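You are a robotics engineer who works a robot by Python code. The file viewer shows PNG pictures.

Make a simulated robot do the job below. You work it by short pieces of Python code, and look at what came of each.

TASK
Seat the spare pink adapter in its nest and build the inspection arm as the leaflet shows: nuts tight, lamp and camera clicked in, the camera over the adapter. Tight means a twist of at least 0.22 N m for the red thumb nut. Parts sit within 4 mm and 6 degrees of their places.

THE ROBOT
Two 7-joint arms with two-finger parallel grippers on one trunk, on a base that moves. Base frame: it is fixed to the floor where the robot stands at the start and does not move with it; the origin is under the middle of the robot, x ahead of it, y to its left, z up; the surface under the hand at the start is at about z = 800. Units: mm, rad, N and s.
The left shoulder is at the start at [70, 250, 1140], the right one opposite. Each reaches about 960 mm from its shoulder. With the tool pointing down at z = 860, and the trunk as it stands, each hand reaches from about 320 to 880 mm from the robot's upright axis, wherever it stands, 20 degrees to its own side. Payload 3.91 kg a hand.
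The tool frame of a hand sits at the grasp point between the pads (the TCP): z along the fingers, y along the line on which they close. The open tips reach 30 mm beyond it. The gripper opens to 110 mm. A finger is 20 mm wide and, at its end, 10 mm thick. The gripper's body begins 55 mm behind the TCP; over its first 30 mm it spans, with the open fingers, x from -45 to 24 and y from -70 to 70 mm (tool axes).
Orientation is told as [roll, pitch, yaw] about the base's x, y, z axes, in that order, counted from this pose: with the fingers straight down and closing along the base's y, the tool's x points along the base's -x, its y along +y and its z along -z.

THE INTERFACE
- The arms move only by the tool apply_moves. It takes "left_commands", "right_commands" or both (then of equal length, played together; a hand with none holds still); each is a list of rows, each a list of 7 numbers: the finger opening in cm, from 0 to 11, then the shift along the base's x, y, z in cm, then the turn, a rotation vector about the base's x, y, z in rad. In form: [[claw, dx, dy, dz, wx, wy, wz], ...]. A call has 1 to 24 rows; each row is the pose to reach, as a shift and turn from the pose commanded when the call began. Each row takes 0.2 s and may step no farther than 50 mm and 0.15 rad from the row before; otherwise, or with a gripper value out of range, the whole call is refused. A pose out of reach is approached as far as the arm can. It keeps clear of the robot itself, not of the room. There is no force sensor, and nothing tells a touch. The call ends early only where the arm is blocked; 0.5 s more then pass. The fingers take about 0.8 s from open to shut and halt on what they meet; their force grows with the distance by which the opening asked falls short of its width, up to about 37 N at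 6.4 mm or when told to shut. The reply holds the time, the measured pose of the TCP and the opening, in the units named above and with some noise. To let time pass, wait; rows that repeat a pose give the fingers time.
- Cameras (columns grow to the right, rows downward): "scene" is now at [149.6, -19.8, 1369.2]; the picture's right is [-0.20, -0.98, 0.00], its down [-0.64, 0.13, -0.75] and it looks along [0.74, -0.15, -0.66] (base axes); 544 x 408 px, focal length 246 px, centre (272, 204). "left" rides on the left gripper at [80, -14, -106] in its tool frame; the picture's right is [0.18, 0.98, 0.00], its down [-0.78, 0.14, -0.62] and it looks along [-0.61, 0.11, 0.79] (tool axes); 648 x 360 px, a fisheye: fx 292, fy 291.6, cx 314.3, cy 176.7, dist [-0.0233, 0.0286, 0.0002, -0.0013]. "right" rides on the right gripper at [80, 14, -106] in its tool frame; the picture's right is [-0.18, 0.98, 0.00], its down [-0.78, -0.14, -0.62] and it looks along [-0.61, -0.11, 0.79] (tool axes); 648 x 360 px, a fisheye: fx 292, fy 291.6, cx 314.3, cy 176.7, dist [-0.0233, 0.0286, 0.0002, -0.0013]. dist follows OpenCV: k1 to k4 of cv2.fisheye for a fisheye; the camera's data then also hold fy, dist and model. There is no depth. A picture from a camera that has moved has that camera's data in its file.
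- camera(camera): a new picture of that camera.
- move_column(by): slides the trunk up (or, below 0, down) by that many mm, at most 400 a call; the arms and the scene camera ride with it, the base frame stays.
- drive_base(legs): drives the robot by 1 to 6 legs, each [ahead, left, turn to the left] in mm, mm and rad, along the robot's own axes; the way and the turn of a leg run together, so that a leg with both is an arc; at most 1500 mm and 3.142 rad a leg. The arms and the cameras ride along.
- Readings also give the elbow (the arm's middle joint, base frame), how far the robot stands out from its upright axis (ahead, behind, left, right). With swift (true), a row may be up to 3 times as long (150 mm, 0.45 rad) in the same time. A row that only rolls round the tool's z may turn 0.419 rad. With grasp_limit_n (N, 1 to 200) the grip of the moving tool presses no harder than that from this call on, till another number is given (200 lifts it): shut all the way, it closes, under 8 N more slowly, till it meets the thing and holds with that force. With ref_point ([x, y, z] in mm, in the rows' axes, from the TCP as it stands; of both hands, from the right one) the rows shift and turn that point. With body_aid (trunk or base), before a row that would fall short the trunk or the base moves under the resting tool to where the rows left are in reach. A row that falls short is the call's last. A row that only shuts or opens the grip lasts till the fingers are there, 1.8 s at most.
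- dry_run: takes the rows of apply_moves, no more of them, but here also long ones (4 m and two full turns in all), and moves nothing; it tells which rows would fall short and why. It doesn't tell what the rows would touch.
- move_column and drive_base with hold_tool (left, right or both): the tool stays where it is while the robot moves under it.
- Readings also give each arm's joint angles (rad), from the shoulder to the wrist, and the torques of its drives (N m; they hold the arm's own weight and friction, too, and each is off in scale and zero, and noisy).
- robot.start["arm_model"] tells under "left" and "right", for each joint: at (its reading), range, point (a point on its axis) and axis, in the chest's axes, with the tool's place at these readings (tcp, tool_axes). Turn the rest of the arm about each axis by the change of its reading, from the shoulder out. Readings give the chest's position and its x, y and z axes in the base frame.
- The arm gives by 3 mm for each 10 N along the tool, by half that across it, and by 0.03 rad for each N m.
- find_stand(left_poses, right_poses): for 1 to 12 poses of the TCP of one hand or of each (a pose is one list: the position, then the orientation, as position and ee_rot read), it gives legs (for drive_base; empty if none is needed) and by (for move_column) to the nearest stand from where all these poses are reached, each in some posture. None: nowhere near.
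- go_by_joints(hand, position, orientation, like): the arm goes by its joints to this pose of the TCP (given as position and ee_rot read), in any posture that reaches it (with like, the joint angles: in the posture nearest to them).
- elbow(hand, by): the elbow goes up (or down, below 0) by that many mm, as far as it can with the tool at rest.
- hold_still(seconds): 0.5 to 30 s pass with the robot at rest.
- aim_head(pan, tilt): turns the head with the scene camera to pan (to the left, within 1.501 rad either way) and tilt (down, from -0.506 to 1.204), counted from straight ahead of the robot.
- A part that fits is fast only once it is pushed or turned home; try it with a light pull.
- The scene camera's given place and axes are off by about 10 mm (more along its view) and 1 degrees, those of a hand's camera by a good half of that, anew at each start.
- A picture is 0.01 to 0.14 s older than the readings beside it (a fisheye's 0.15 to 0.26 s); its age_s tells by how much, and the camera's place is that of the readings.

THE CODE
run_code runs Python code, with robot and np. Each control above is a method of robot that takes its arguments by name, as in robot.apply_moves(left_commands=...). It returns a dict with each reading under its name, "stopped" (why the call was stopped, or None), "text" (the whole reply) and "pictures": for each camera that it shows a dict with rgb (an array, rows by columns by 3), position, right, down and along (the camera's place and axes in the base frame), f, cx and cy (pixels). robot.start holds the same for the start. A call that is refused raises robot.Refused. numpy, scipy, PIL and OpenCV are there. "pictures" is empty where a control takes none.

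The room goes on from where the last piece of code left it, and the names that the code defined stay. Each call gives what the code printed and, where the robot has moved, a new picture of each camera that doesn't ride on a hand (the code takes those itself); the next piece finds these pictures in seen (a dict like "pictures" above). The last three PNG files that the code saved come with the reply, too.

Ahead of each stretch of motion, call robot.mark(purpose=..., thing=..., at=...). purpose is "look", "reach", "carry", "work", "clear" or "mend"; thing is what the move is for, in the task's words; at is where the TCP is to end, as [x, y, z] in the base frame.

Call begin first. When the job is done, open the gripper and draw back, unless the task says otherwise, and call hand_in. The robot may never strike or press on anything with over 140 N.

Request:
begin()

```text
The code runs in /workdir/runs/start0.
time_s: 0.0
left_position: [678.9, 186.9, 1200.7]
left_ee_rot: [0.0, 0.003, 0.002]
left_width: 110.0
left_joint angles: [1.812, 0.464, -1.283, 1.211, 1.641, -2.012, 0.794]
left_joint torques: [27.52, 1.16, 5.99, -2.24, -0.14, -0.11, 0.13]
left_elbow: [424.0, 411.1, 1233.1]
right_position: [442.3, -236.4, 1135.7]
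right_ee_rot: [0.0, 0.002, 0.001]
right_width: 110.1
right_joint angles: [1.623, 0.897, -1.065, 2.122, -1.236, 2.011, -1.834]
right_joint torques: [13.92, 0.09, 8.71, -2.06, 0.13, 0.05, -0.03]
right_elbow: [331.8, -554.5, 1161.4]
trunk travel left (down, up): [-575.0, 365.0]
robot x, y, heading: [0.2, 2.1, -0.001]
stands out: [736.0, 290.0, 494.0, 632.0]
chest position: [4.0, -0.1, 1140.4]
chest axes: [[1.0, 0.0, -0.0041], [0.0, 1.0, 0.0005], [0.0041, -0.0005, 1.0]]
head pan, tilt: [-0.202, 0.712]
at 0 s; pictures: scene
```

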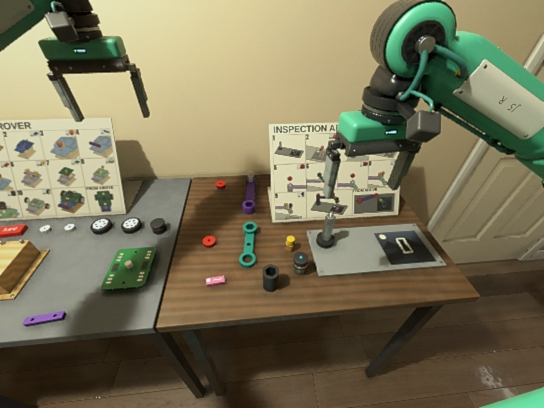

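```python
from PIL import Image
import cv2, json
def save(p,name,scale=1,crop=None):
    im=Image.fromarray(p['rgb'])
    if crop: im=im.crop(crop)
    if scale!=1: im=im.resize((int(im.width*scale),int(im.height*scale)),Image.LANCZOS)
    im.save(name)
print(robot.start.keys())
print(robot.start['arm_model'])
s=robot.camera(camera='scene'); print(s['text']); print({k:v for k,v in s['pictures']['scene'].items() if k!='rgb'})
S0=s['pictures']['scene']
save(S0,'s.png',3)
r=robot.camera(camera='right'); R0=r['pictures']['right']; save(R0,'r.png',2)
l=robot.camera(camera='left'); L0=l['pictures']['left']; save(L0,'l.png',2)
print({k:v for k,v in R0.items() if k!='rgb'})
```

```text
dict_keys(['stopped', 'text', 'time_s', 'left_position', 'left_ee_rot', 'left_width', 'left_joint angles', 'left_joint torques', 'left_elbow', 'right_position', 'right_ee_rot', 'right_width', 'right_joint angles', 'right_joint torques', 'right_elbow', 'trunk travel left (down, up)', 'robot x, y, heading', 'stands out', 'chest position', 'chest axes', 'head pan, tilt', 'pictures', 'arm_model'])
{'left': {'at': [1.81078, 0.46408, -1.28229, 1.21039, 1.64113, -2.01236, 0.7943], 'range': [[-1.15192, 2.96706], [-0.40143, 2.56563], [-2.56563, 2.56563], [0.03491, 2.51327], [-2.86234, 2.86234], [-2.00713, 2.00713], [-3.00197, 3.00197]], 'point': [[65.3, 174.9, 0.5], [65.3, 250.5, 0.5], [169.4, 304.2, 26.4], [419.3, 412.5, 94.5], [507.8, 350.6, 147.0], [666.7, 188.6, 255.7], [667.1, 188.6, 200.7]], 'axis': [[0.0, -1.0, 0.0005], [-0.2418, 0.0004, 0.9703], [-0.8677, -0.4477, -0.216], [0.3554, -0.2548, -0.8993], [-0.6313, 0.6441, -0.4319], [-0.7126, -0.7016, -0.0047], [-0.007, 0.0003, 1.0]], 'slides': [False, False, False, False, False, False, False], 'tcp': [668.0, 188.5, 65.7], 'tool_axes': [[-1.0, -0.0012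, -0.007], [-0.0012, 1.0, -0.0003], [0.007, -0.0003, -1.0]]}, 'right': {'at': [1.62333, 0.89692, -1.065, 2.12145, -1.23639, 2.00992, -1.83399], 'range': [[-1.15192, 2.96706], [-0.40143, 2.56563], [-2.56563, 2.56563], [0.03491, 2.51327], [-2.86234, 2.86234], [-2.00713, 2.00713], [-3.00197, 3.00197]], 'point': [[65.3, -173.9, 0.7], [65.3, -249.5, 0.7], [140.0, -343.3, 5.0], [327.6, -551.1, 25.4], [372.5, -455.2, 82.0], [431.0, -235.3, 189.3], [431.4, -235.3, 134.3]], 'axis': [[0.0, -1.0, 0.0005], [0.0566, -0.0005, -0.9984], [0.623, -0.7814, 0.0357], [-0.4276, -0.3019, 0.8521], [0.2323, 0.8742, 0.4263], [-0.9656, 0.26, -0.0071], [0.0072, -0.0006, -1.0]], 'slides': [False, False, False, False, False, False, False], 'tcp': [432.4, -235.4, -0.7], 'tool_axes': [[-1.0, -0.0002, -0.0072], [-0.0002, 1.0, -0.0006], [0.0072, -0.0006, -1.0]]}}
taken
{'position': array([ 149.6,  -19.8, 1369.2]), 'right': array([-2.009e-01, -9.796e-01,  4.000e-04]), 'down': array([-0.6438,  0.1317, -0.7538]), 'along': array([ 0.7384, -0.1517, -0.6571]), 'f': 246.0, 'cx': 272.0, 'cy': 204.0, 'age_s': 0.099}
{'position': array([ 360.7, -220.6, 1240.1]), 'right': array([ 1.777e-01,  9.841e-01, -1.000e-04]), 'down': array([ 0.776 , -0.1401,  0.615 ]), 'along': array([ 0.6053, -0.1093, -0.7885]), 'f': 292.0, 'cx': 314.3, 'cy': 176.7, 'fy': 291.6, 'dist': array([-0.0233,  0.0286,  0.0002, -0.0013]), 'model': 'fisheye', 'age_s': 0.176}
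at 0 s; pictures: s.png, r.png, l.png
```

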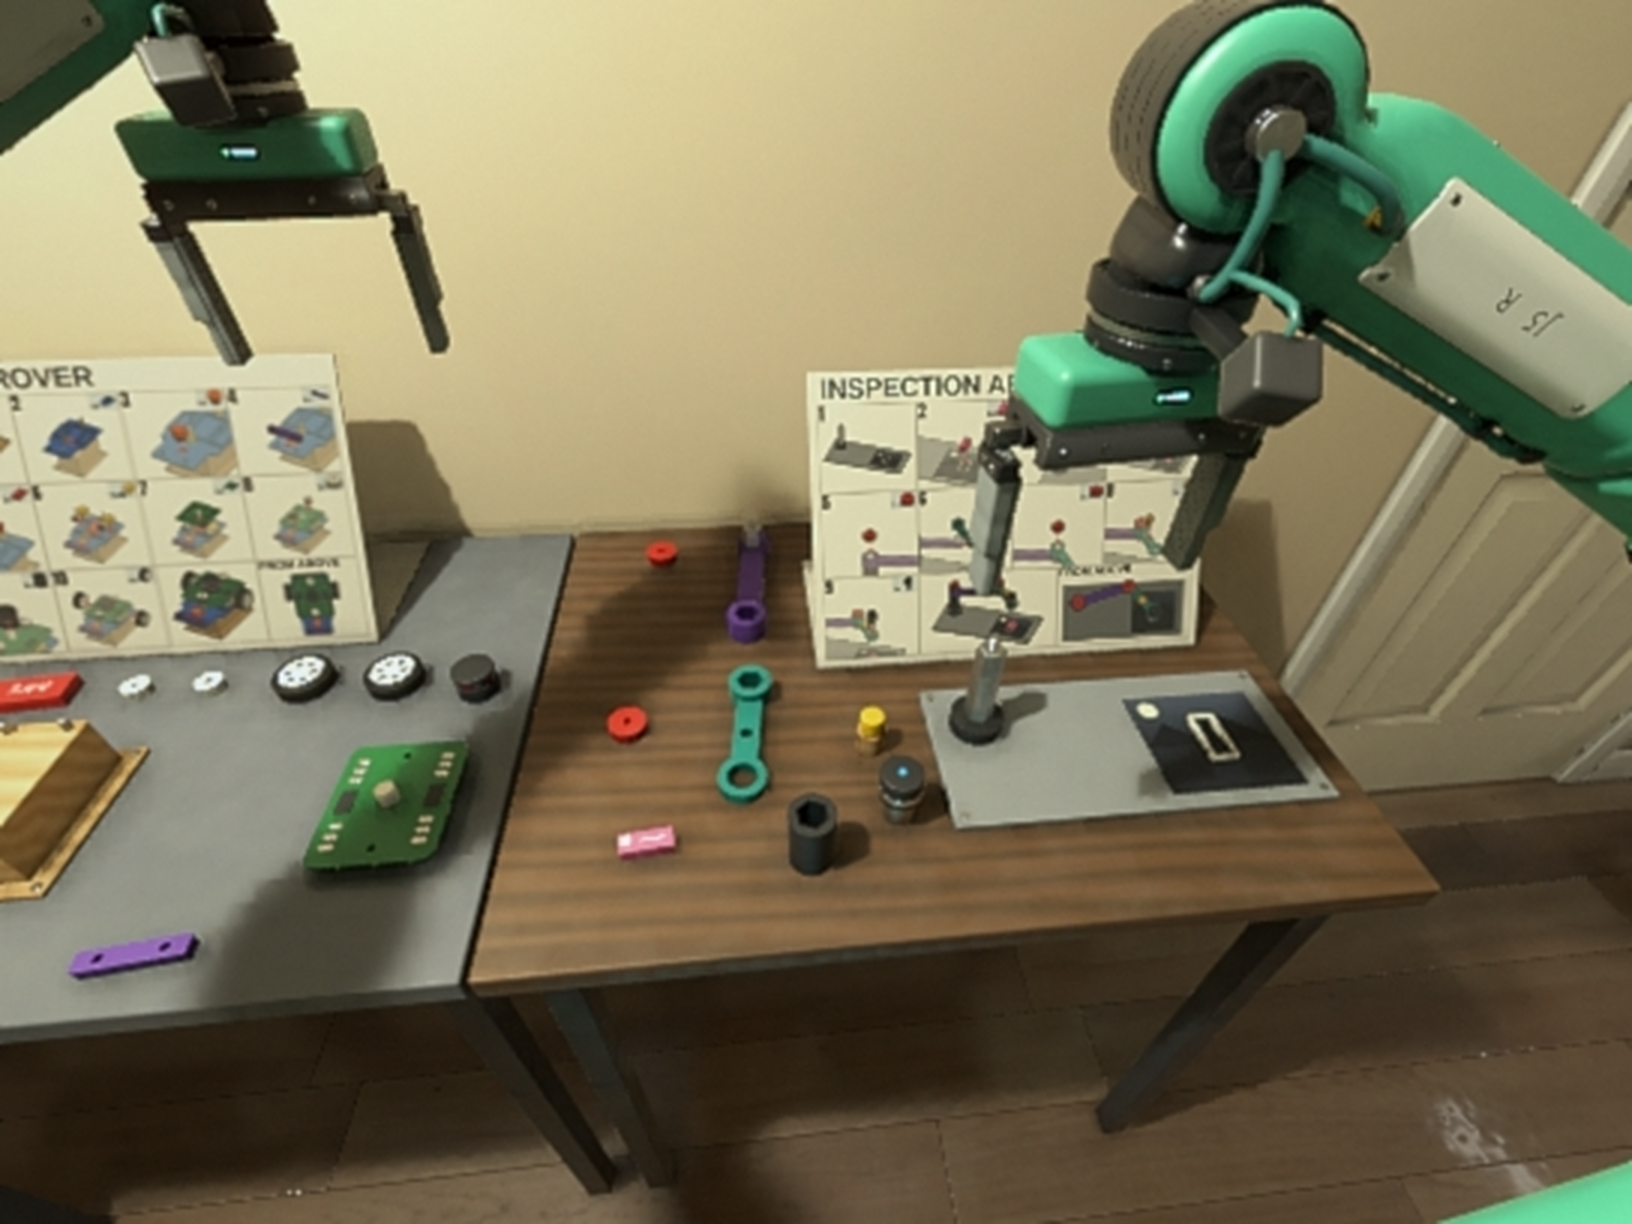

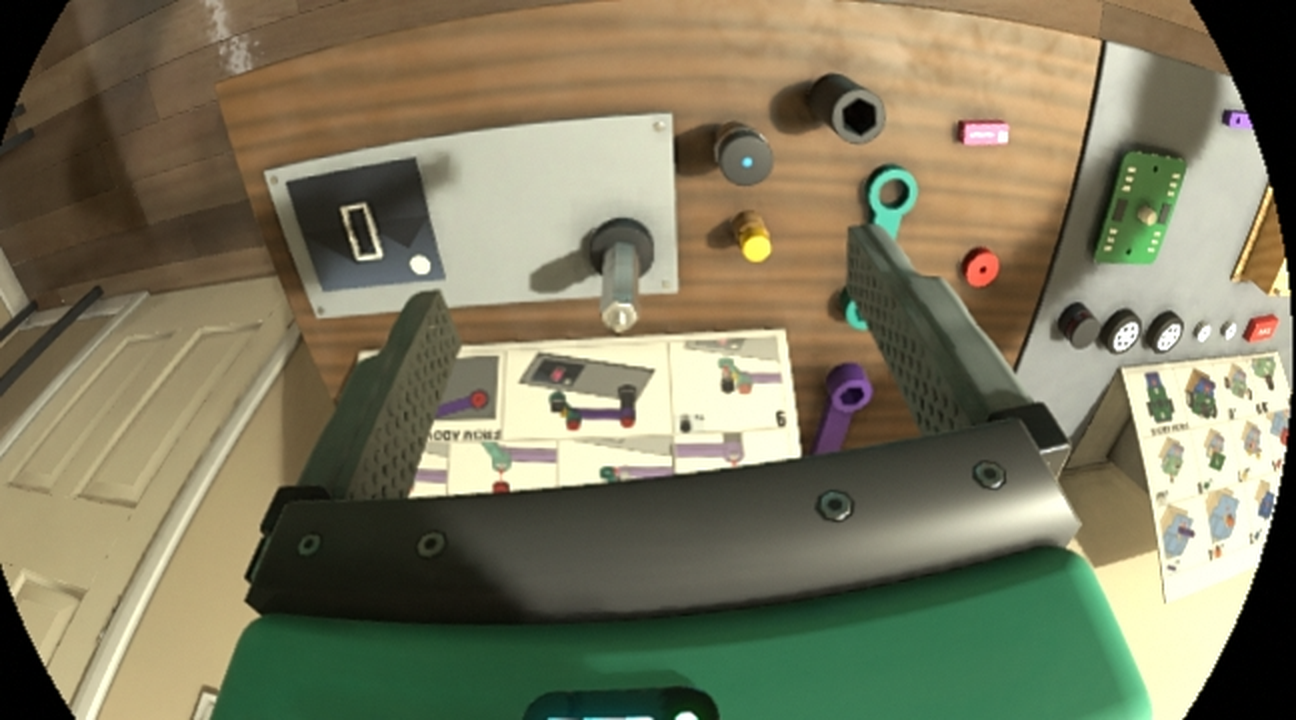

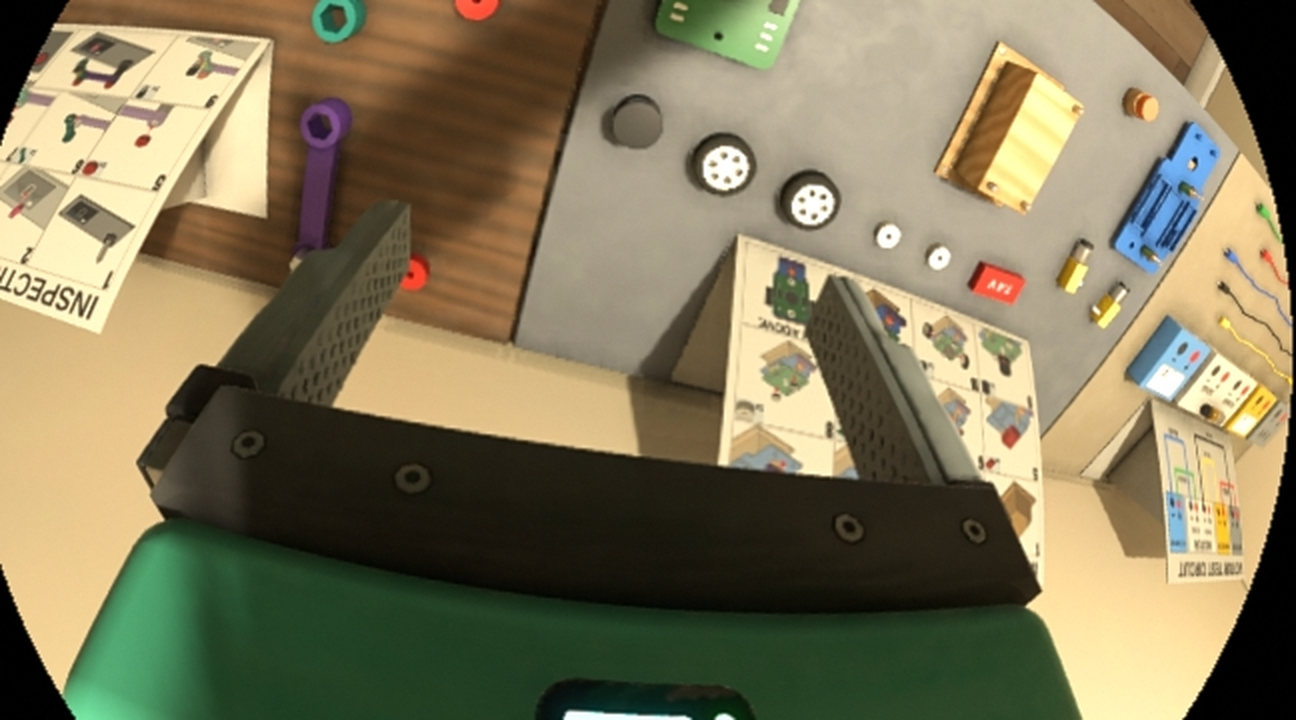

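```python
from scipy.spatial.transform import Rotation as Rot
np.set_printoptions(precision=2,suppress=True)
def ray(p,u,v):
    if p.get('model')=='fisheye':
        K=np.array([[p['f'],0,p['cx']],[0,p['fy'],p['cy']],[0,0,1]])
        x,y=(u-p['cx'])/p['f'],(v-p['cy'])/p['fy']
        td=np.hypot(x,y); th=td; k=p['dist']
        for _ in range(20):
            f=th*(1+k[0]*th**2+k[1]*th**4+k[2]*th**6+k[3]*th**8)-td
            df=1+3*k[0]*th**2+5*k[1]*th**4+7*k[2]*th**6+9*k[3]*th**8
            th-=f/df
        s=np.sin(th)/max(td,1e-9)
        d=np.array([x*s,y*s,np.cos(th)])
    else:
        d=np.array([(u-p['cx'])/p['f'],(v-p['cy'])/p['f'],1.0])
    d=d[0]*np.array(p['right'])+d[1]*np.array(p['down'])+d[2]*np.array(p['along'])
    return d/np.linalg.norm(d)
def onz(p,u,v,z):
    d=ray(p,u,v); o=np.array(p['position']); return o+d*(z-o[2])/d[2]
def proj(p,X):
    X=np.atleast_2d(np.array(X,float))-np.array(p['position'])
    c=np.stack([X@np.array(p['right']),X@np.array(p['down']),X@np.array(p['along'])],-1)
    if p.get('model')=='fisheye':
        r=np.hypot(c[:,0],c[:,1]); th=np.arctan2(r,c[:,2]); k=p['dist']
        td=th*(1+k[0]*th**2+k[1]*th**4+k[2]*th**6+k[3]*th**8)
        s=td/np.maximum(r,1e-9)
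        return np.stack([p['cx']+p['f']*c[:,0]*s,p['cy']+p['fy']*c[:,1]*s],-1)
    return np.stack([p['cx']+p['f']*c[:,0]/c[:,2],p['cy']+p['f']*c[:,1]/c[:,2]],-1)
def tri(obs):
    A=np.zeros((3,3));b=np.zeros(3)
    for p,u,v in obs:
        d=ray(p,u,v);M=np.eye(3)-np.outer(d,d);A+=M;b+=M@np.array(p['position'])
    X=np.linalg.solve(A,b)
    return X,[np.round(proj(p,X)[0]-[u,v],1) for p,u,v in obs]
def ortho(p,z,x0,x1,y0,y1,res=2.0):
    # picture up = +x, picture left = +y
    xs=np.arange(x1,x0,-1/res); ys=np.arange(y1,y0,-1/res)
    X,Y=np.meshgrid(xs,ys,indexing='ij')
    uv=proj(p,np.stack([X.ravel(),Y.ravel(),np.full(X.size,z)],-1)).astype(np.float32)
    return cv2.remap(p['rgb'],uv[:,0].reshape(X.shape),uv[:,1].reshape(X.shape),cv2.INTER_CUBIC)
sc=lambda u,v:((u+.5)/3-.5,(v+.5)/3-.5)
hc=lambda u,v:((u+.5)/2-.5,(v+.5)/2-.5)
pts={'adapter':((646,838),(984,132)),'nut1':((627,721),(982,269)),'spacer':((813,812),(860,117)),'camtop':((902,771),(747,161)),'lamptop':((872,715),(756,247)),
'posttop':((994,642),(621,320)),'ring':((742,775),(892,190)),'purplehex':((746,614),(851,395)),'dot':((1147,711),(420,264)),'nest':((1212,736),(361,231)),
'plateNL':((958,827),(671,114)),'plateNR':((1337,796),(265,171)),'tableNR':((1439,888),(217,85)),'leafBL':((817,667),(786,331))}
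for k,(a,b) in pts.items():
    print(k,*tri([(S0,*sc(*a)),(R0,*hc(*b))]))
print(onz(S0,*sc(661,551),810),onz(S0,*sc(752,525),850))
save(S0,'a.png',9,(262,118,408,228))
im=Image.fromarray(R0['rgb']).crop((170,155,410,255)).rotate(180).resize((1440,600),Image.LANCZOS); im.save('b.png')
im=Image.fromarray(L0['rgb']).crop((0,0,150,170)).rotate(180).resize((1050,1190),Image.LANCZOS); im.save('c.png')
```

```text
adapter [510.13  49.97 820.99] [array([0.7, 1. ]), array([1.1, 1.6])]
nut1 [644.66  65.02 820.34] [array([0.3, 0.6]), array([0.5, 1. ])]
spacer [474.61 -84.41 872.92] [array([0.4, 0.5]), array([0.7, 0.8])]
camtop [ 499.08 -164.46  871.23] [array([0.6, 0.5]), array([1., 1.])]
lamptop [ 576.15 -160.52  853.89] [array([0.6, 0.7]), array([1.1, 1.4])]
posttop [ 570.19 -262.64  932.93] [array([0.4, 0.5]), array([0.8, 1. ])]
ring [556.14 -36.67 822.74] [array([0.7, 1. ]), array([1.2, 1.7])]
purplehex [770.21 -67.14 827.79] [array([0.1, 0.4]), array([0.3, 0.6])]
dot [ 555.44 -434.96  822.08] [array([0.7, 0.2]), array([1. , 0.4])]
nest [ 508.73 -470.84  831.56] [array([0.7, 0.1]), array([0.9, 0.2])]
plateNL [ 472.16 -209.31  818.21] [array([0.2, 0.1]), array([0.3, 0.3])]
plateNR [ 433.57 -546.93  820.94] [array([ 0.4, -0. ]), array([ 0.6, -0. ])]
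tableNR [ 345.52 -570.89  811.41] [array([-0.4,  0. ]), array([-0.5,  0.1])]
leafBL [ 690.94 -131.47  810.3 ] [array([0.1, 0.2]), array([0.2, 0.4])]
[935.83  21.92 810.  ] [911.91 -94.05 850.  ]
at 0 s; pictures: a.png, b.png, c.png
```

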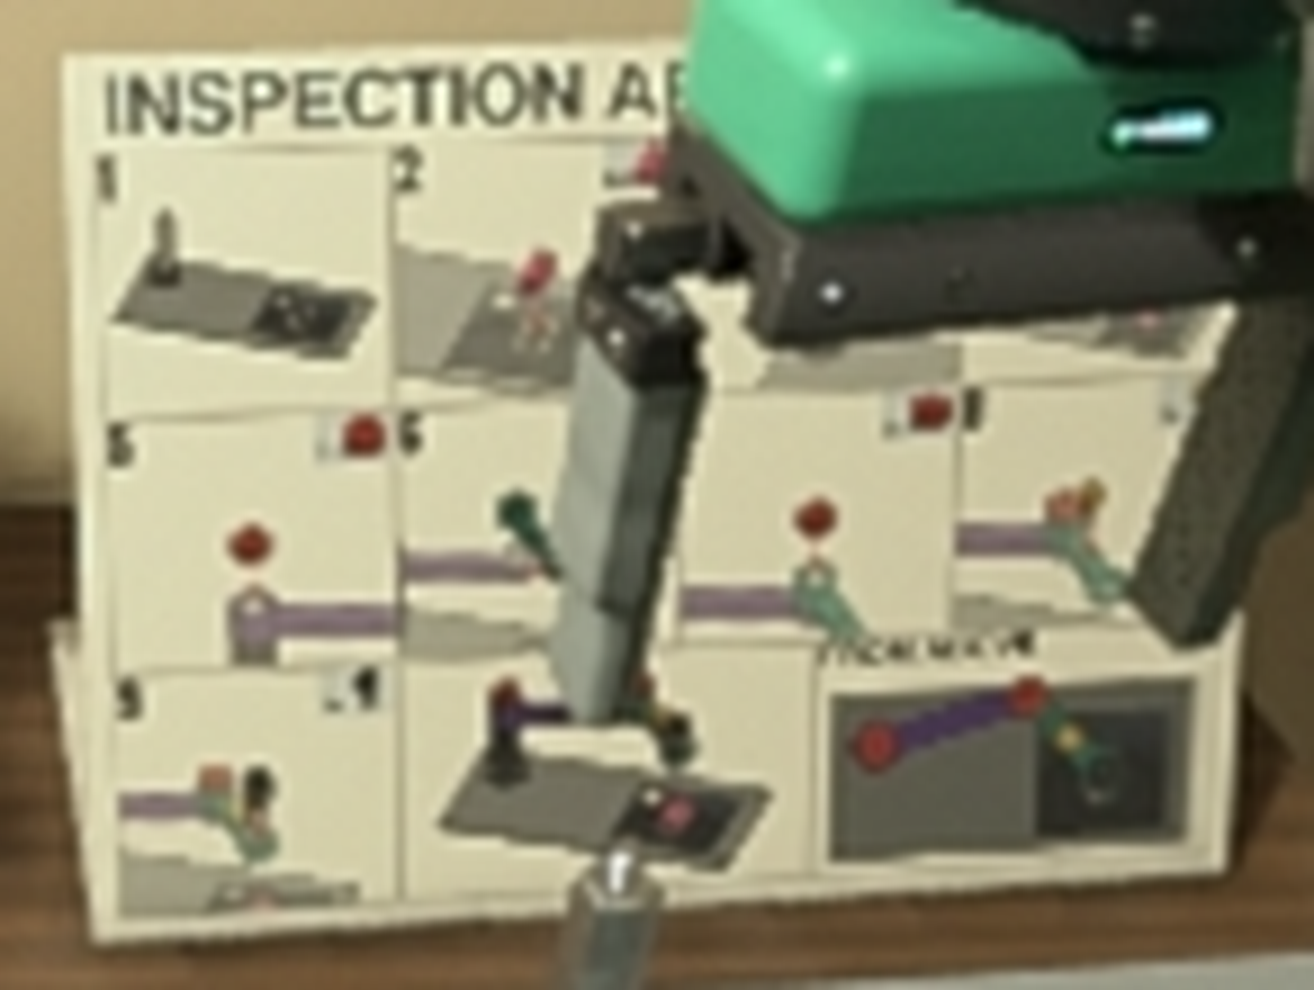

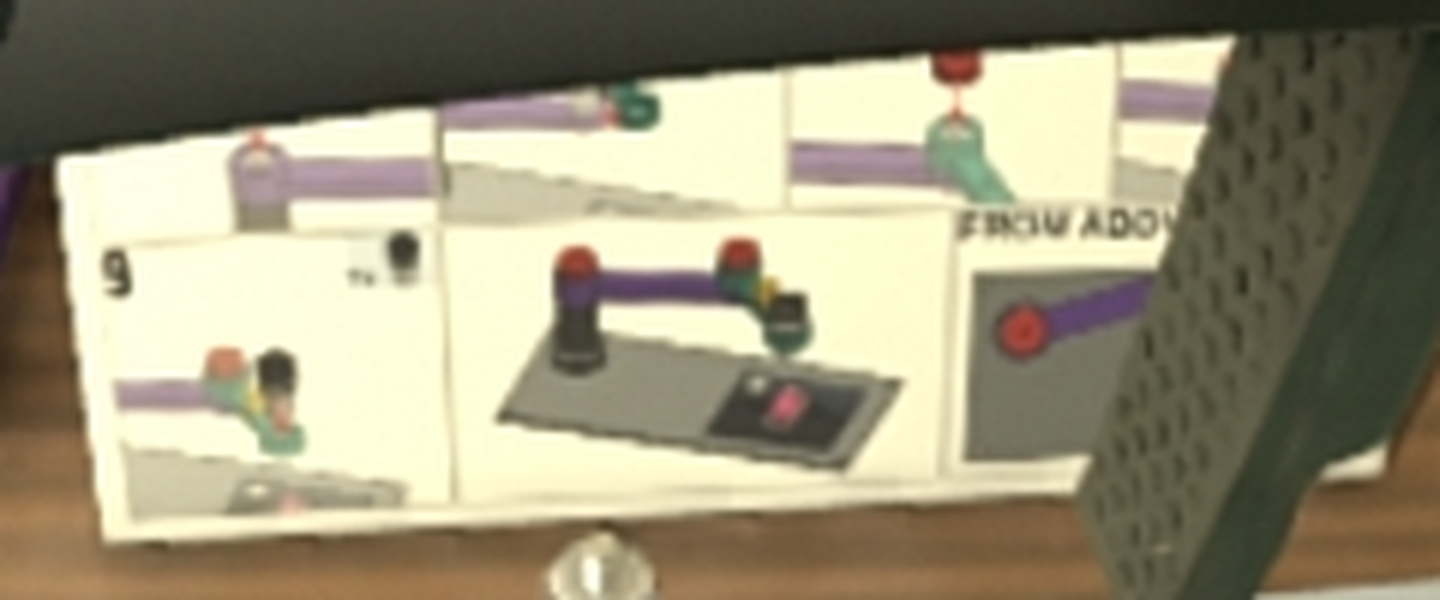

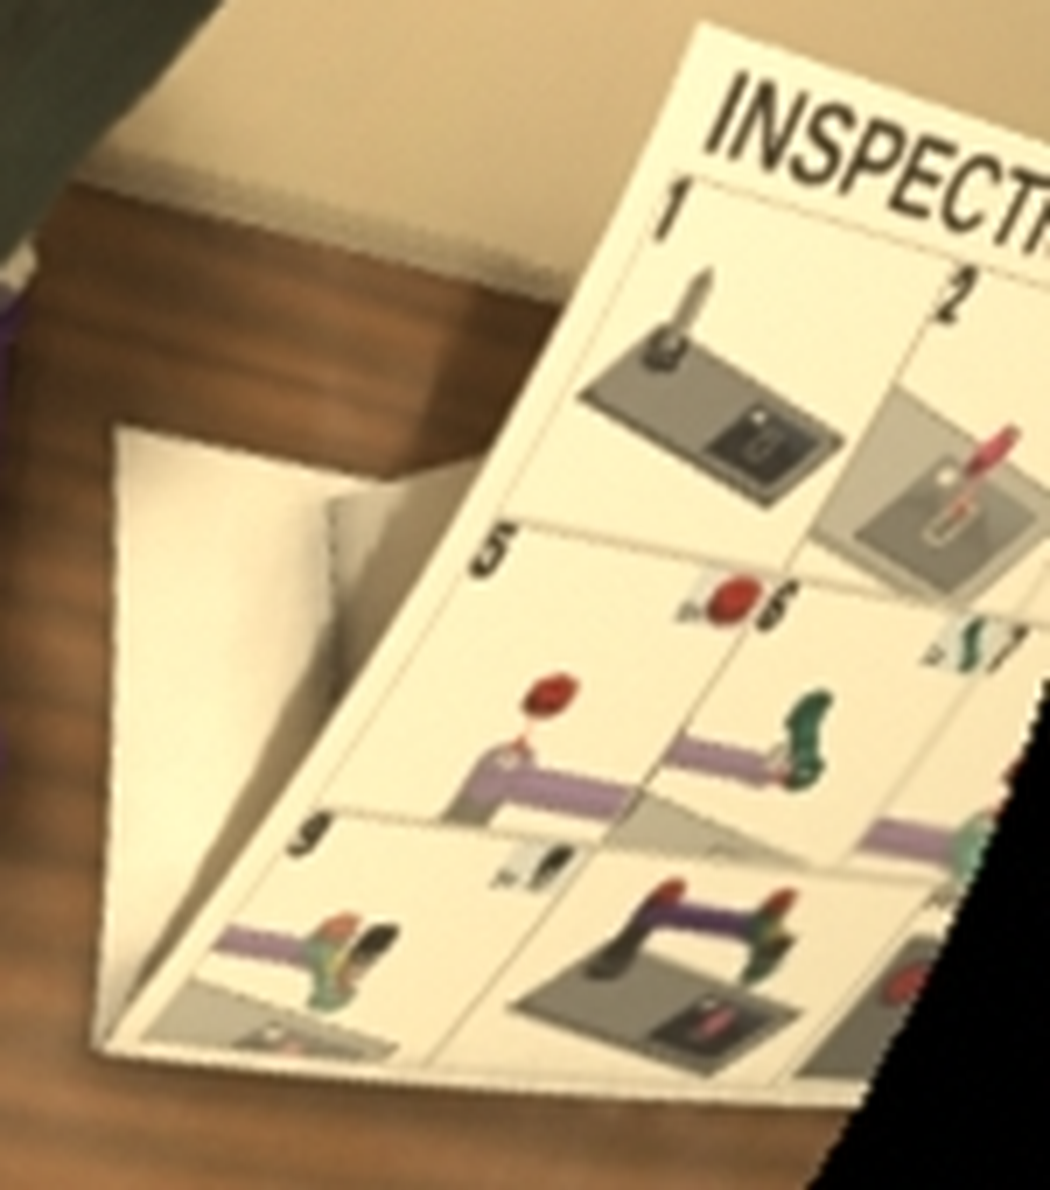

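```python
for k,(a,b) in {'leafTL':((807,372),(101,331)),'leafBL':((817,667),(272,41)),'purple':((746,614),(321,125)),'tealhex':((751,682),(337,18)),'tableFL':((573,535),(514,345))}.items():
    print(k,*tri([(S0,*sc(*a)),(L0,*hc(*b))]))
print('nut2',onz(L0,*hc(412,272),815))
for k,a in {'leafBR':(1195,644),'tableNL':(468,980),'tableNR':(1439,888),'tableFL':(573,535)}.items(): print(k,onz(S0,*sc(*a),808))
for k,a in {'legL':(650,1185),'legL2':(600,1190),'legR':(1110,1130)}.items(): print(k,onz(S0,*sc(*a),0))
print(robot.find_stand(right_poses=[[935,22,840,0,0,0],[510,50,840,0,0,1.57],[510,-470,850,0,0,0],[570,-262,980,0,0,0],[820,-75,840,0,0,0],[475,-85,880,0,0,0]]))
print(robot.find_stand(left_poses=[[935,22,840,0,0,0],[570,-262,980,0,0,0]]))
```

```text
leafTL [ 818.02 -146.66 1078.78] [array([-0.2,  0.6]), array([-0.8,  0.9])]
leafBL [ 677.49 -129.18  826.61] [array([ 0.3, -0.3]), array([ 0.7, -0.4])]
purple [748.6  -66.23 849.66] [array([ 0.3, -0.4]), array([ 0.8, -0.5])]
tealhex [656.27 -57.48 839.63] [array([-0., -0.]), array([ 0., -0.])]
tableFL [969.79 124.94 829.68] [array([ 0.9, -0.8]), array([ 1.9, -1.1])]
nut2 [910.4   7.5 815. ]
leafBR [ 645.51 -547.87  808.  ]
tableNL [428.67 185.21 808.  ]
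tableNR [ 346.62 -575.37  808.  ]
tableFL [997.74 133.98 808.  ]
legL [463.79 169.95   0.  ]
legL2 [472.66 243.05   0.  ]
legR [ 389.5  -537.85    0.  ]
{'stopped': None, 'text': 'legs: [[150.0, 0.0, 0.0], [0.0, 0.0, 0.524]]\nby: -300.0', 'legs': [[150.0, 0.0, 0.0], [0.0, 0.0, 0.524]], 'by': -300.0, 'pictures': {}}
{'stopped': None, 'text': 'legs: [[300.0, -150.0, 0.0]]\nby: 0.0', 'legs': [[300.0, -150.0, 0.0]], 'by': 0.0, 'pictures': {}}
at 0 s; pictures: scene
```

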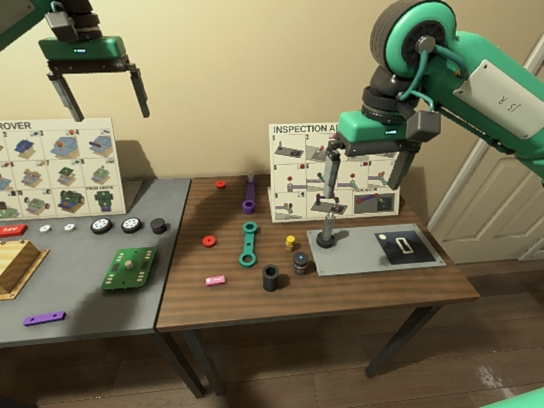

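```python
RD=np.diag([-1.,1,-1])
def Rrpy(r,p,y): return Rot.from_euler('xyz',[r,p,y]).as_matrix()
CAMT={'right':(np.array([80,14,-106.]),),'left':(np.array([80,-14,-106.]),)}
def toolR(rpy): return Rrpy(*rpy)@RD
st=robot.start
# nominal camera-in-tool from the start picture
def cam_in_tool(p,pos,rpy):
    Rt=toolR(rpy); return Rt.T@(np.array(p['position'])-pos), Rt.T@np.stack([p['right'],p['down'],p['along']],1)
cT,cR=cam_in_tool(R0,np.array(st['right_position']),st['right_ee_rot']); print(cT,cR.round(3))
def virt(pos,rpy):
    Rt=toolR(rpy); q=dict(R0); q['position']=np.array(pos)+Rt@cT; M=Rt@cR
    q['right'],q['down'],q['along']=M[:,0],M[:,1],M[:,2]; return q
BL=np.array([688,-131,812.]);BR=np.array([643,-547,812.]);TL=np.array([825,-147,1065.])
def leaf(a,b): return BL+a*(BR-BL)+b*(TL-BL)
ims=[]
for pos,rpy in [([560,-300,1120],[0,-0.75,-0.05]),([560,-250,1100],[0,-0.85,-0.2]),([600,-320,1090],[0,-0.85,0]),([540,-240,1110],[0,-0.8,-0.15])]:
    q=virt(pos,rpy); im=R0['rgb'].copy()
    for a in np.linspace(0.02,0.98,5):
        cv2.polylines(im,[proj(q,[leaf(a,b) for b in np.linspace(0,0.9,20)]).astype(np.int32)],False,(255,0,0),1)
    for b in np.linspace(0,0.9,4):
        cv2.polylines(im,[proj(q,[leaf(a,b) for a in np.linspace(0.02,0.98,20)]).astype(np.int32)],False,(255,0,0),1)
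    ims.append(im); print(q['position'])
Image.fromarray(np.vstack([np.hstack(ims[:2]),np.hstack(ims[2:])])).save('a.png')
```

```text
[  81.79   15.88 -104.24] [[-0.18 -0.78 -0.61]
 [ 0.98 -0.14 -0.11]
 [-0.   -0.62  0.79]]
[ 430.06 -277.6  1140.52]
[ 433.5  -208.15 1107.35]
[ 467.71 -304.12 1097.35]
[ 412.09 -204.61 1123.95]
at 0 s; pictures: a.png
```

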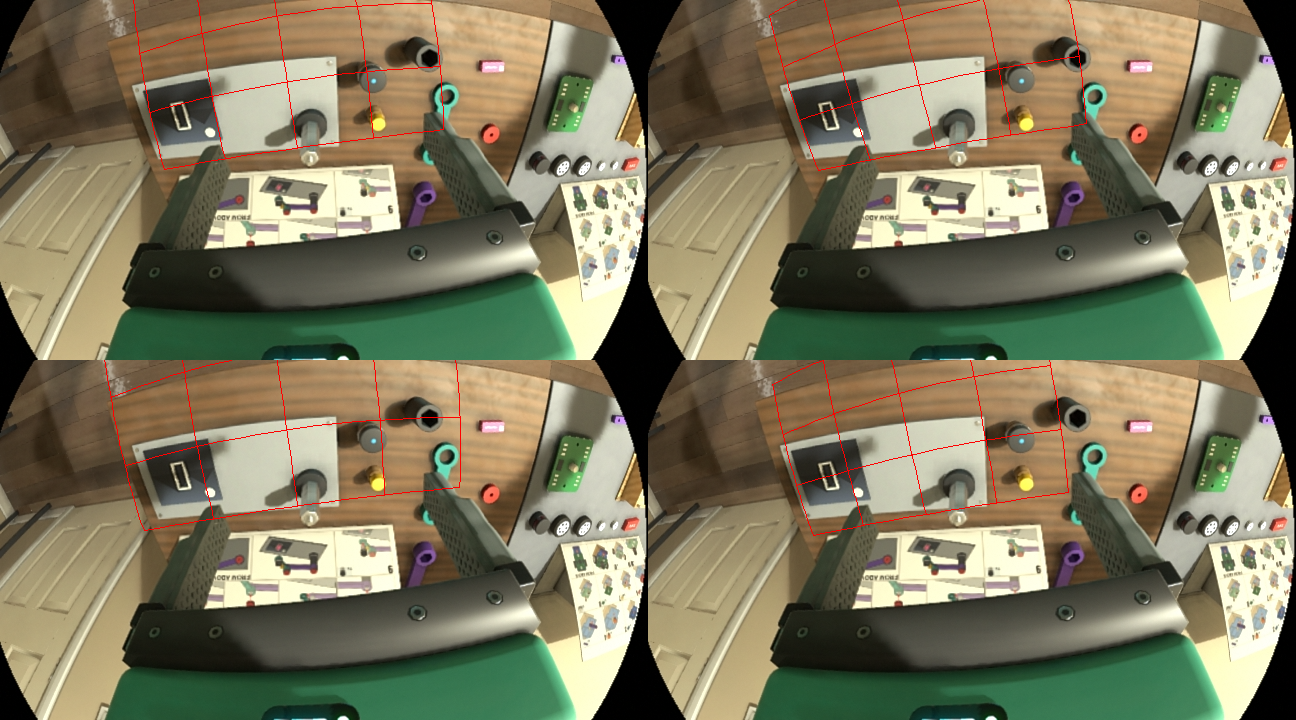

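```python
CMD={'right':[np.array(st['right_position'],float),Rrpy(0,0,0),110.],'left':[np.array(st['left_position'],float),Rrpy(0,0,0),110.]}
LAST=None; PICS=[]
def rep(r,h='right'):
    print('t',r['time_s'],'pos',r[h+'_position'],'rot',r[h+'_ee_rot'],'w',r[h+'_width'],'stop',r['stopped'])
    print('  q',r[h+'_joint angles'],'tq',r[h+'_joint torques'])
def mkrows(way,h='right',step=35.,astep=0.12,ease=True):
    """way: list of (pos,rpy or matrix,width); evenly timed rows along the polyline"""
    p0,Q0,w0=CMD[h]; P=[p0];Q=[Q0];W=[w0]
    for p,o,w in way:
        P.append(P[-1] if p is None else np.array(p,float))
        Q.append(Q[-1] if o is None else (np.array(o) if np.shape(o)==(3,3) else Rrpy(*o))); W.append(W[-1] if w is None else float(w))
    cost=[max(np.linalg.norm(P[i+1]-P[i])/step,np.linalg.norm(Rot.from_matrix(Q[i+1]@Q[i].T).as_rotvec())/astep,1e-3) for i in range(len(way))]
    T=np.concatenate([[0],np.cumsum(cost)]); n=max(1,int(np.ceil(T[-1]))+(1 if ease and T[-1]>2 else 0))
    if ease and T[-1]>2:
        d=np.ones(n); d[0]=d[-1]=0.5; ts=np.cumsum(d)/d.sum()*T[-1]
    else: ts=np.arange(1,n+1)/n*T[-1]
    out=[]
    for t in ts:
        i=min(np.searchsorted(T,t-1e-9)-1,len(way)-1); i=max(i,0); a=(t-T[i])/cost[i]
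        rv=Rot.from_matrix(Q[i+1]@Q[i].T).as_rotvec()
        out.append((P[i]+a*(P[i+1]-P[i]),Rot.from_rotvec(a*rv).as_matrix()@Q[i],W[i]+a*(W[i+1]-W[i])))
    return out
def torows(poses,h):
    p0,Q0,_=CMD[h]; rows=[]
    for p,Q,w in poses:
        rows.append([float(np.clip(w/10,0,11)),*map(float,(p-p0)/10),*map(float,Rot.from_matrix(Q@Q0.T).as_rotvec())])
    return rows
def play(poses,h='right',quiet=False,**kw):
    global LAST
    k=int(np.ceil(len(poses)/24)); m=int(np.ceil(len(poses)/k))
    for i in range(0,len(poses),m):
        ch=poses[i:i+m]
        r=robot.apply_moves(**{h+'_commands':torows(ch,h)},**kw); LAST=r
        CMD[h]=[ch[-1][0].copy(),ch[-1][1].copy(),ch[-1][2]]
        if r['stopped']: print('STOPPED',r['text']); break
    if not quiet: rep(r,h)
    return r
def go(way,h='right',step=35.,astep=0.12,ease=True,quiet=False,**kw): return play(mkrows(way,h,step,astep,ease),h,quiet,**kw)
def dry(way,h='right',**k):
    r=robot.dry_run(**{h+'_commands':torows(mkrows(way,h,**k)[:24],h)}); print(r['text'])
def shot(h='right',n=1):
    rs=[robot.camera(camera=h) for _ in range(n)]
    p=dict(rs[-1]['pictures'][h]); 
    if n>1: p['rgb']=np.mean([x['pictures'][h]['rgb'] for x in rs],0).round().astype(np.uint8)
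    p['cam']=h
    if h in CMD: p['cmd']=[CMD[h][0].copy(),CMD[h][1].copy(),CMD[h][2]]
    PICS.append(p); return p
way=[([615,-285,1050],[0,-0.68,-0.05],110)]
dry(way)
robot.mark(purpose='look',thing='leaflet',at=[615,-285,1050])
r=go(way)
print(r['text'])
R1=shot('right',4); print({k:v for k,v in R1.items() if k!='rgb'})
Image.fromarray(R1['rgb']).rotate(180).resize((1944,1080),Image.LANCZOS).save('a.png')
```

```text
every row is in reach
t 2.5 pos [613.6, -282.7, 1050.2] rot [-0.004, -0.677, -0.04] w 110.1 stop None
  q [1.532, 1.033, -1.356, 2.082, -2.101, 1.422, -2.051] tq [14.79, -0.03, 11.03, 0.56, -0.49, -0.05, 0.0]
time_s: 2.5
left_position: [679.0, 186.5, 1200.7]
left_ee_rot: [0.002, 0.003, 0.002]
left_width: 110.0
left_joint angles: [1.808, 0.464, -1.283, 1.211, 1.641, -2.011, 0.796]
left_joint torques: [26.86, 0.6, 5.82, -1.8, -0.17, -0.14, 0.14]
left_elbow: [424.4, 407.4, 1231.7]
right_position: [613.6, -282.7, 1050.2]
right_ee_rot: [-0.004, -0.677, -0.04]
right_width: 110.1
right_joint angles: [1.532, 1.033, -1.356, 2.082, -2.101, 1.422, -2.051]
right_joint torques: [14.79, -0.03, 11.03, 0.56, -0.49, -0.05, 0.0]
right_elbow: [290.6, -582.6, 1136.8]
right joints allow a turn about the tool's z of: [5.585, -1.047]
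trunk travel left (down, up): [-575.0, 365.0]
robot x, y, heading: [0.2, 2.1, -0.001]
stands out: [736.0, 290.0, 494.0, 660.0]
chest position: [4.5, -0.4, 1141.7]
chest axes: [[1.0, 0.0, -0.0042], [0.0, 1.0, 0.0006], [0.0042, -0.0006, 1.0]]
head pan, tilt: [-0.202, 0.712]
{'position': array([ 485.5, -261.8, 1082.2]), 'right': array([0.18, 0.98, 0.11]), 'down': array([ 0.21, -0.15,  0.97]), 'along': array([ 0.96, -0.15, -0.24]), 'f': 292.0, 'cx': 314.3, 'cy': 176.7, 'fy': 291.6, 'dist': array([-0.02,  0.03,  0.  , -0.  ]), 'model': 'fisheye', 'age_s': 0.179, 'cam': 'right', 'cmd': [array([ 615., -285., 1050.]), array([[ 0.78,  0.05, -0.63],
       [-0.04,  1.  ,  0.03],
       [ 0.63,  0.  ,  0.78]]), np.float64(110.0)]}
at 2 s; pictures: scene, a.png
```

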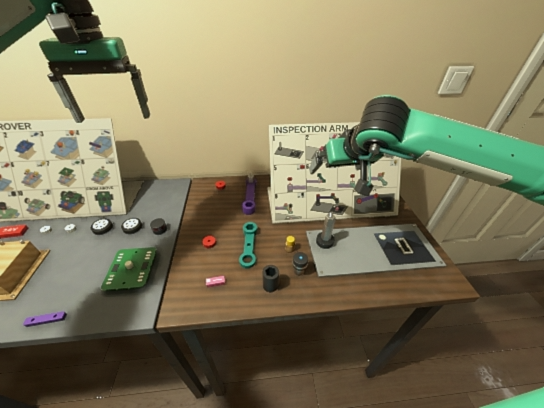

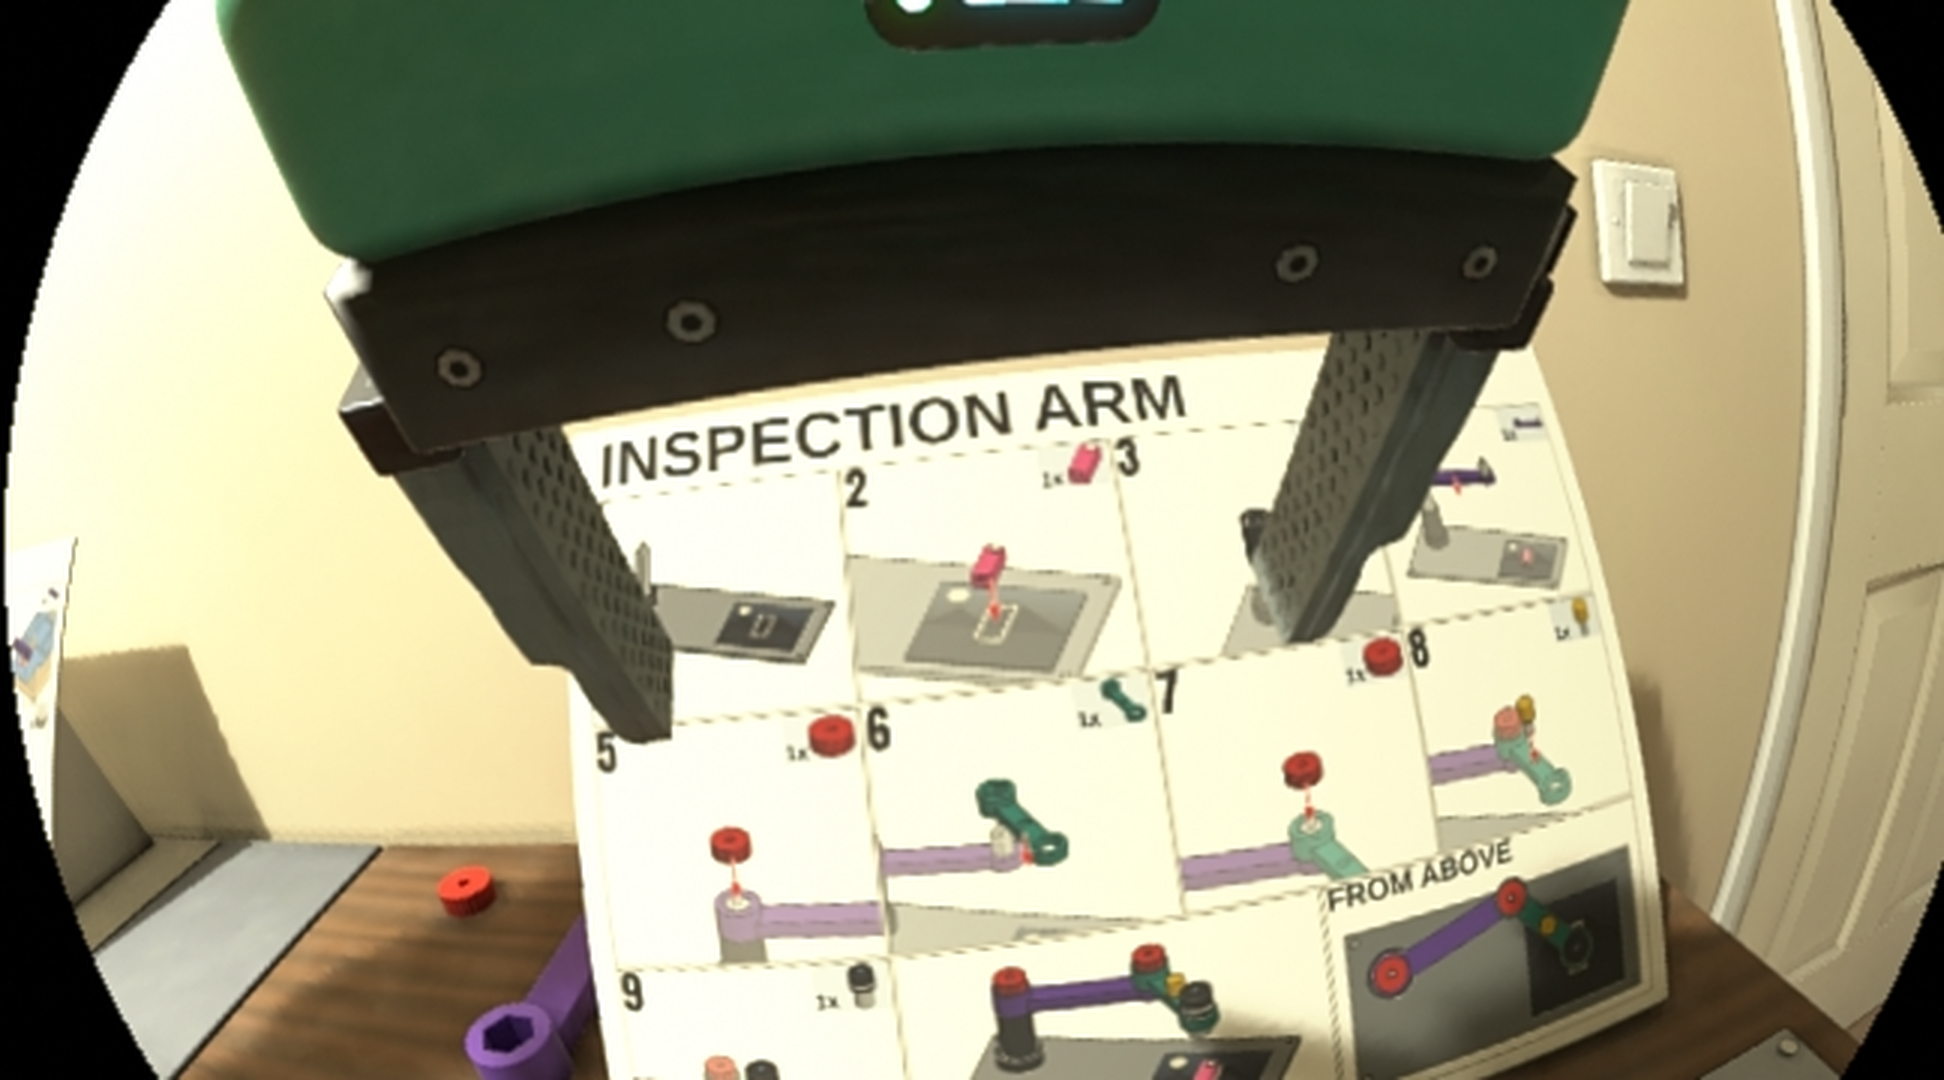

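```python
np.set_printoptions(precision=3,suppress=True)
R1=shot('right',16)
def rect(p,a0,a1,b0,b1,res):
    W=int((a1-a0)*420*res);H=int((b1-b0)*290*res)
    A,B=np.meshgrid(np.linspace(a0,a1,W),np.linspace(b1,b0,H))
    X=BL+A.reshape(-1,1)*(BR-BL)+B.reshape(-1,1)*(TL-BL)
    uv=proj(p,X).astype(np.float32)
    return cv2.remap(p['rgb'],uv[:,0].reshape(A.shape),uv[:,1].reshape(A.shape),cv2.INTER_LANCZOS4)
im=Image.fromarray(R1['rgb']).rotate(180)
im.crop((280,140,380,235)).resize((1200,1140),Image.BICUBIC).save('a.png')
Image.fromarray(rect(R1,0.25,1.08,-0.05,0.68,4.5)).save('b.png')
im.crop((400,125,540,230)).resize((1400,1050),Image.BICUBIC).save('c.png')
```

```text
at 2 s; pictures: a.png, b.png, c.png
```

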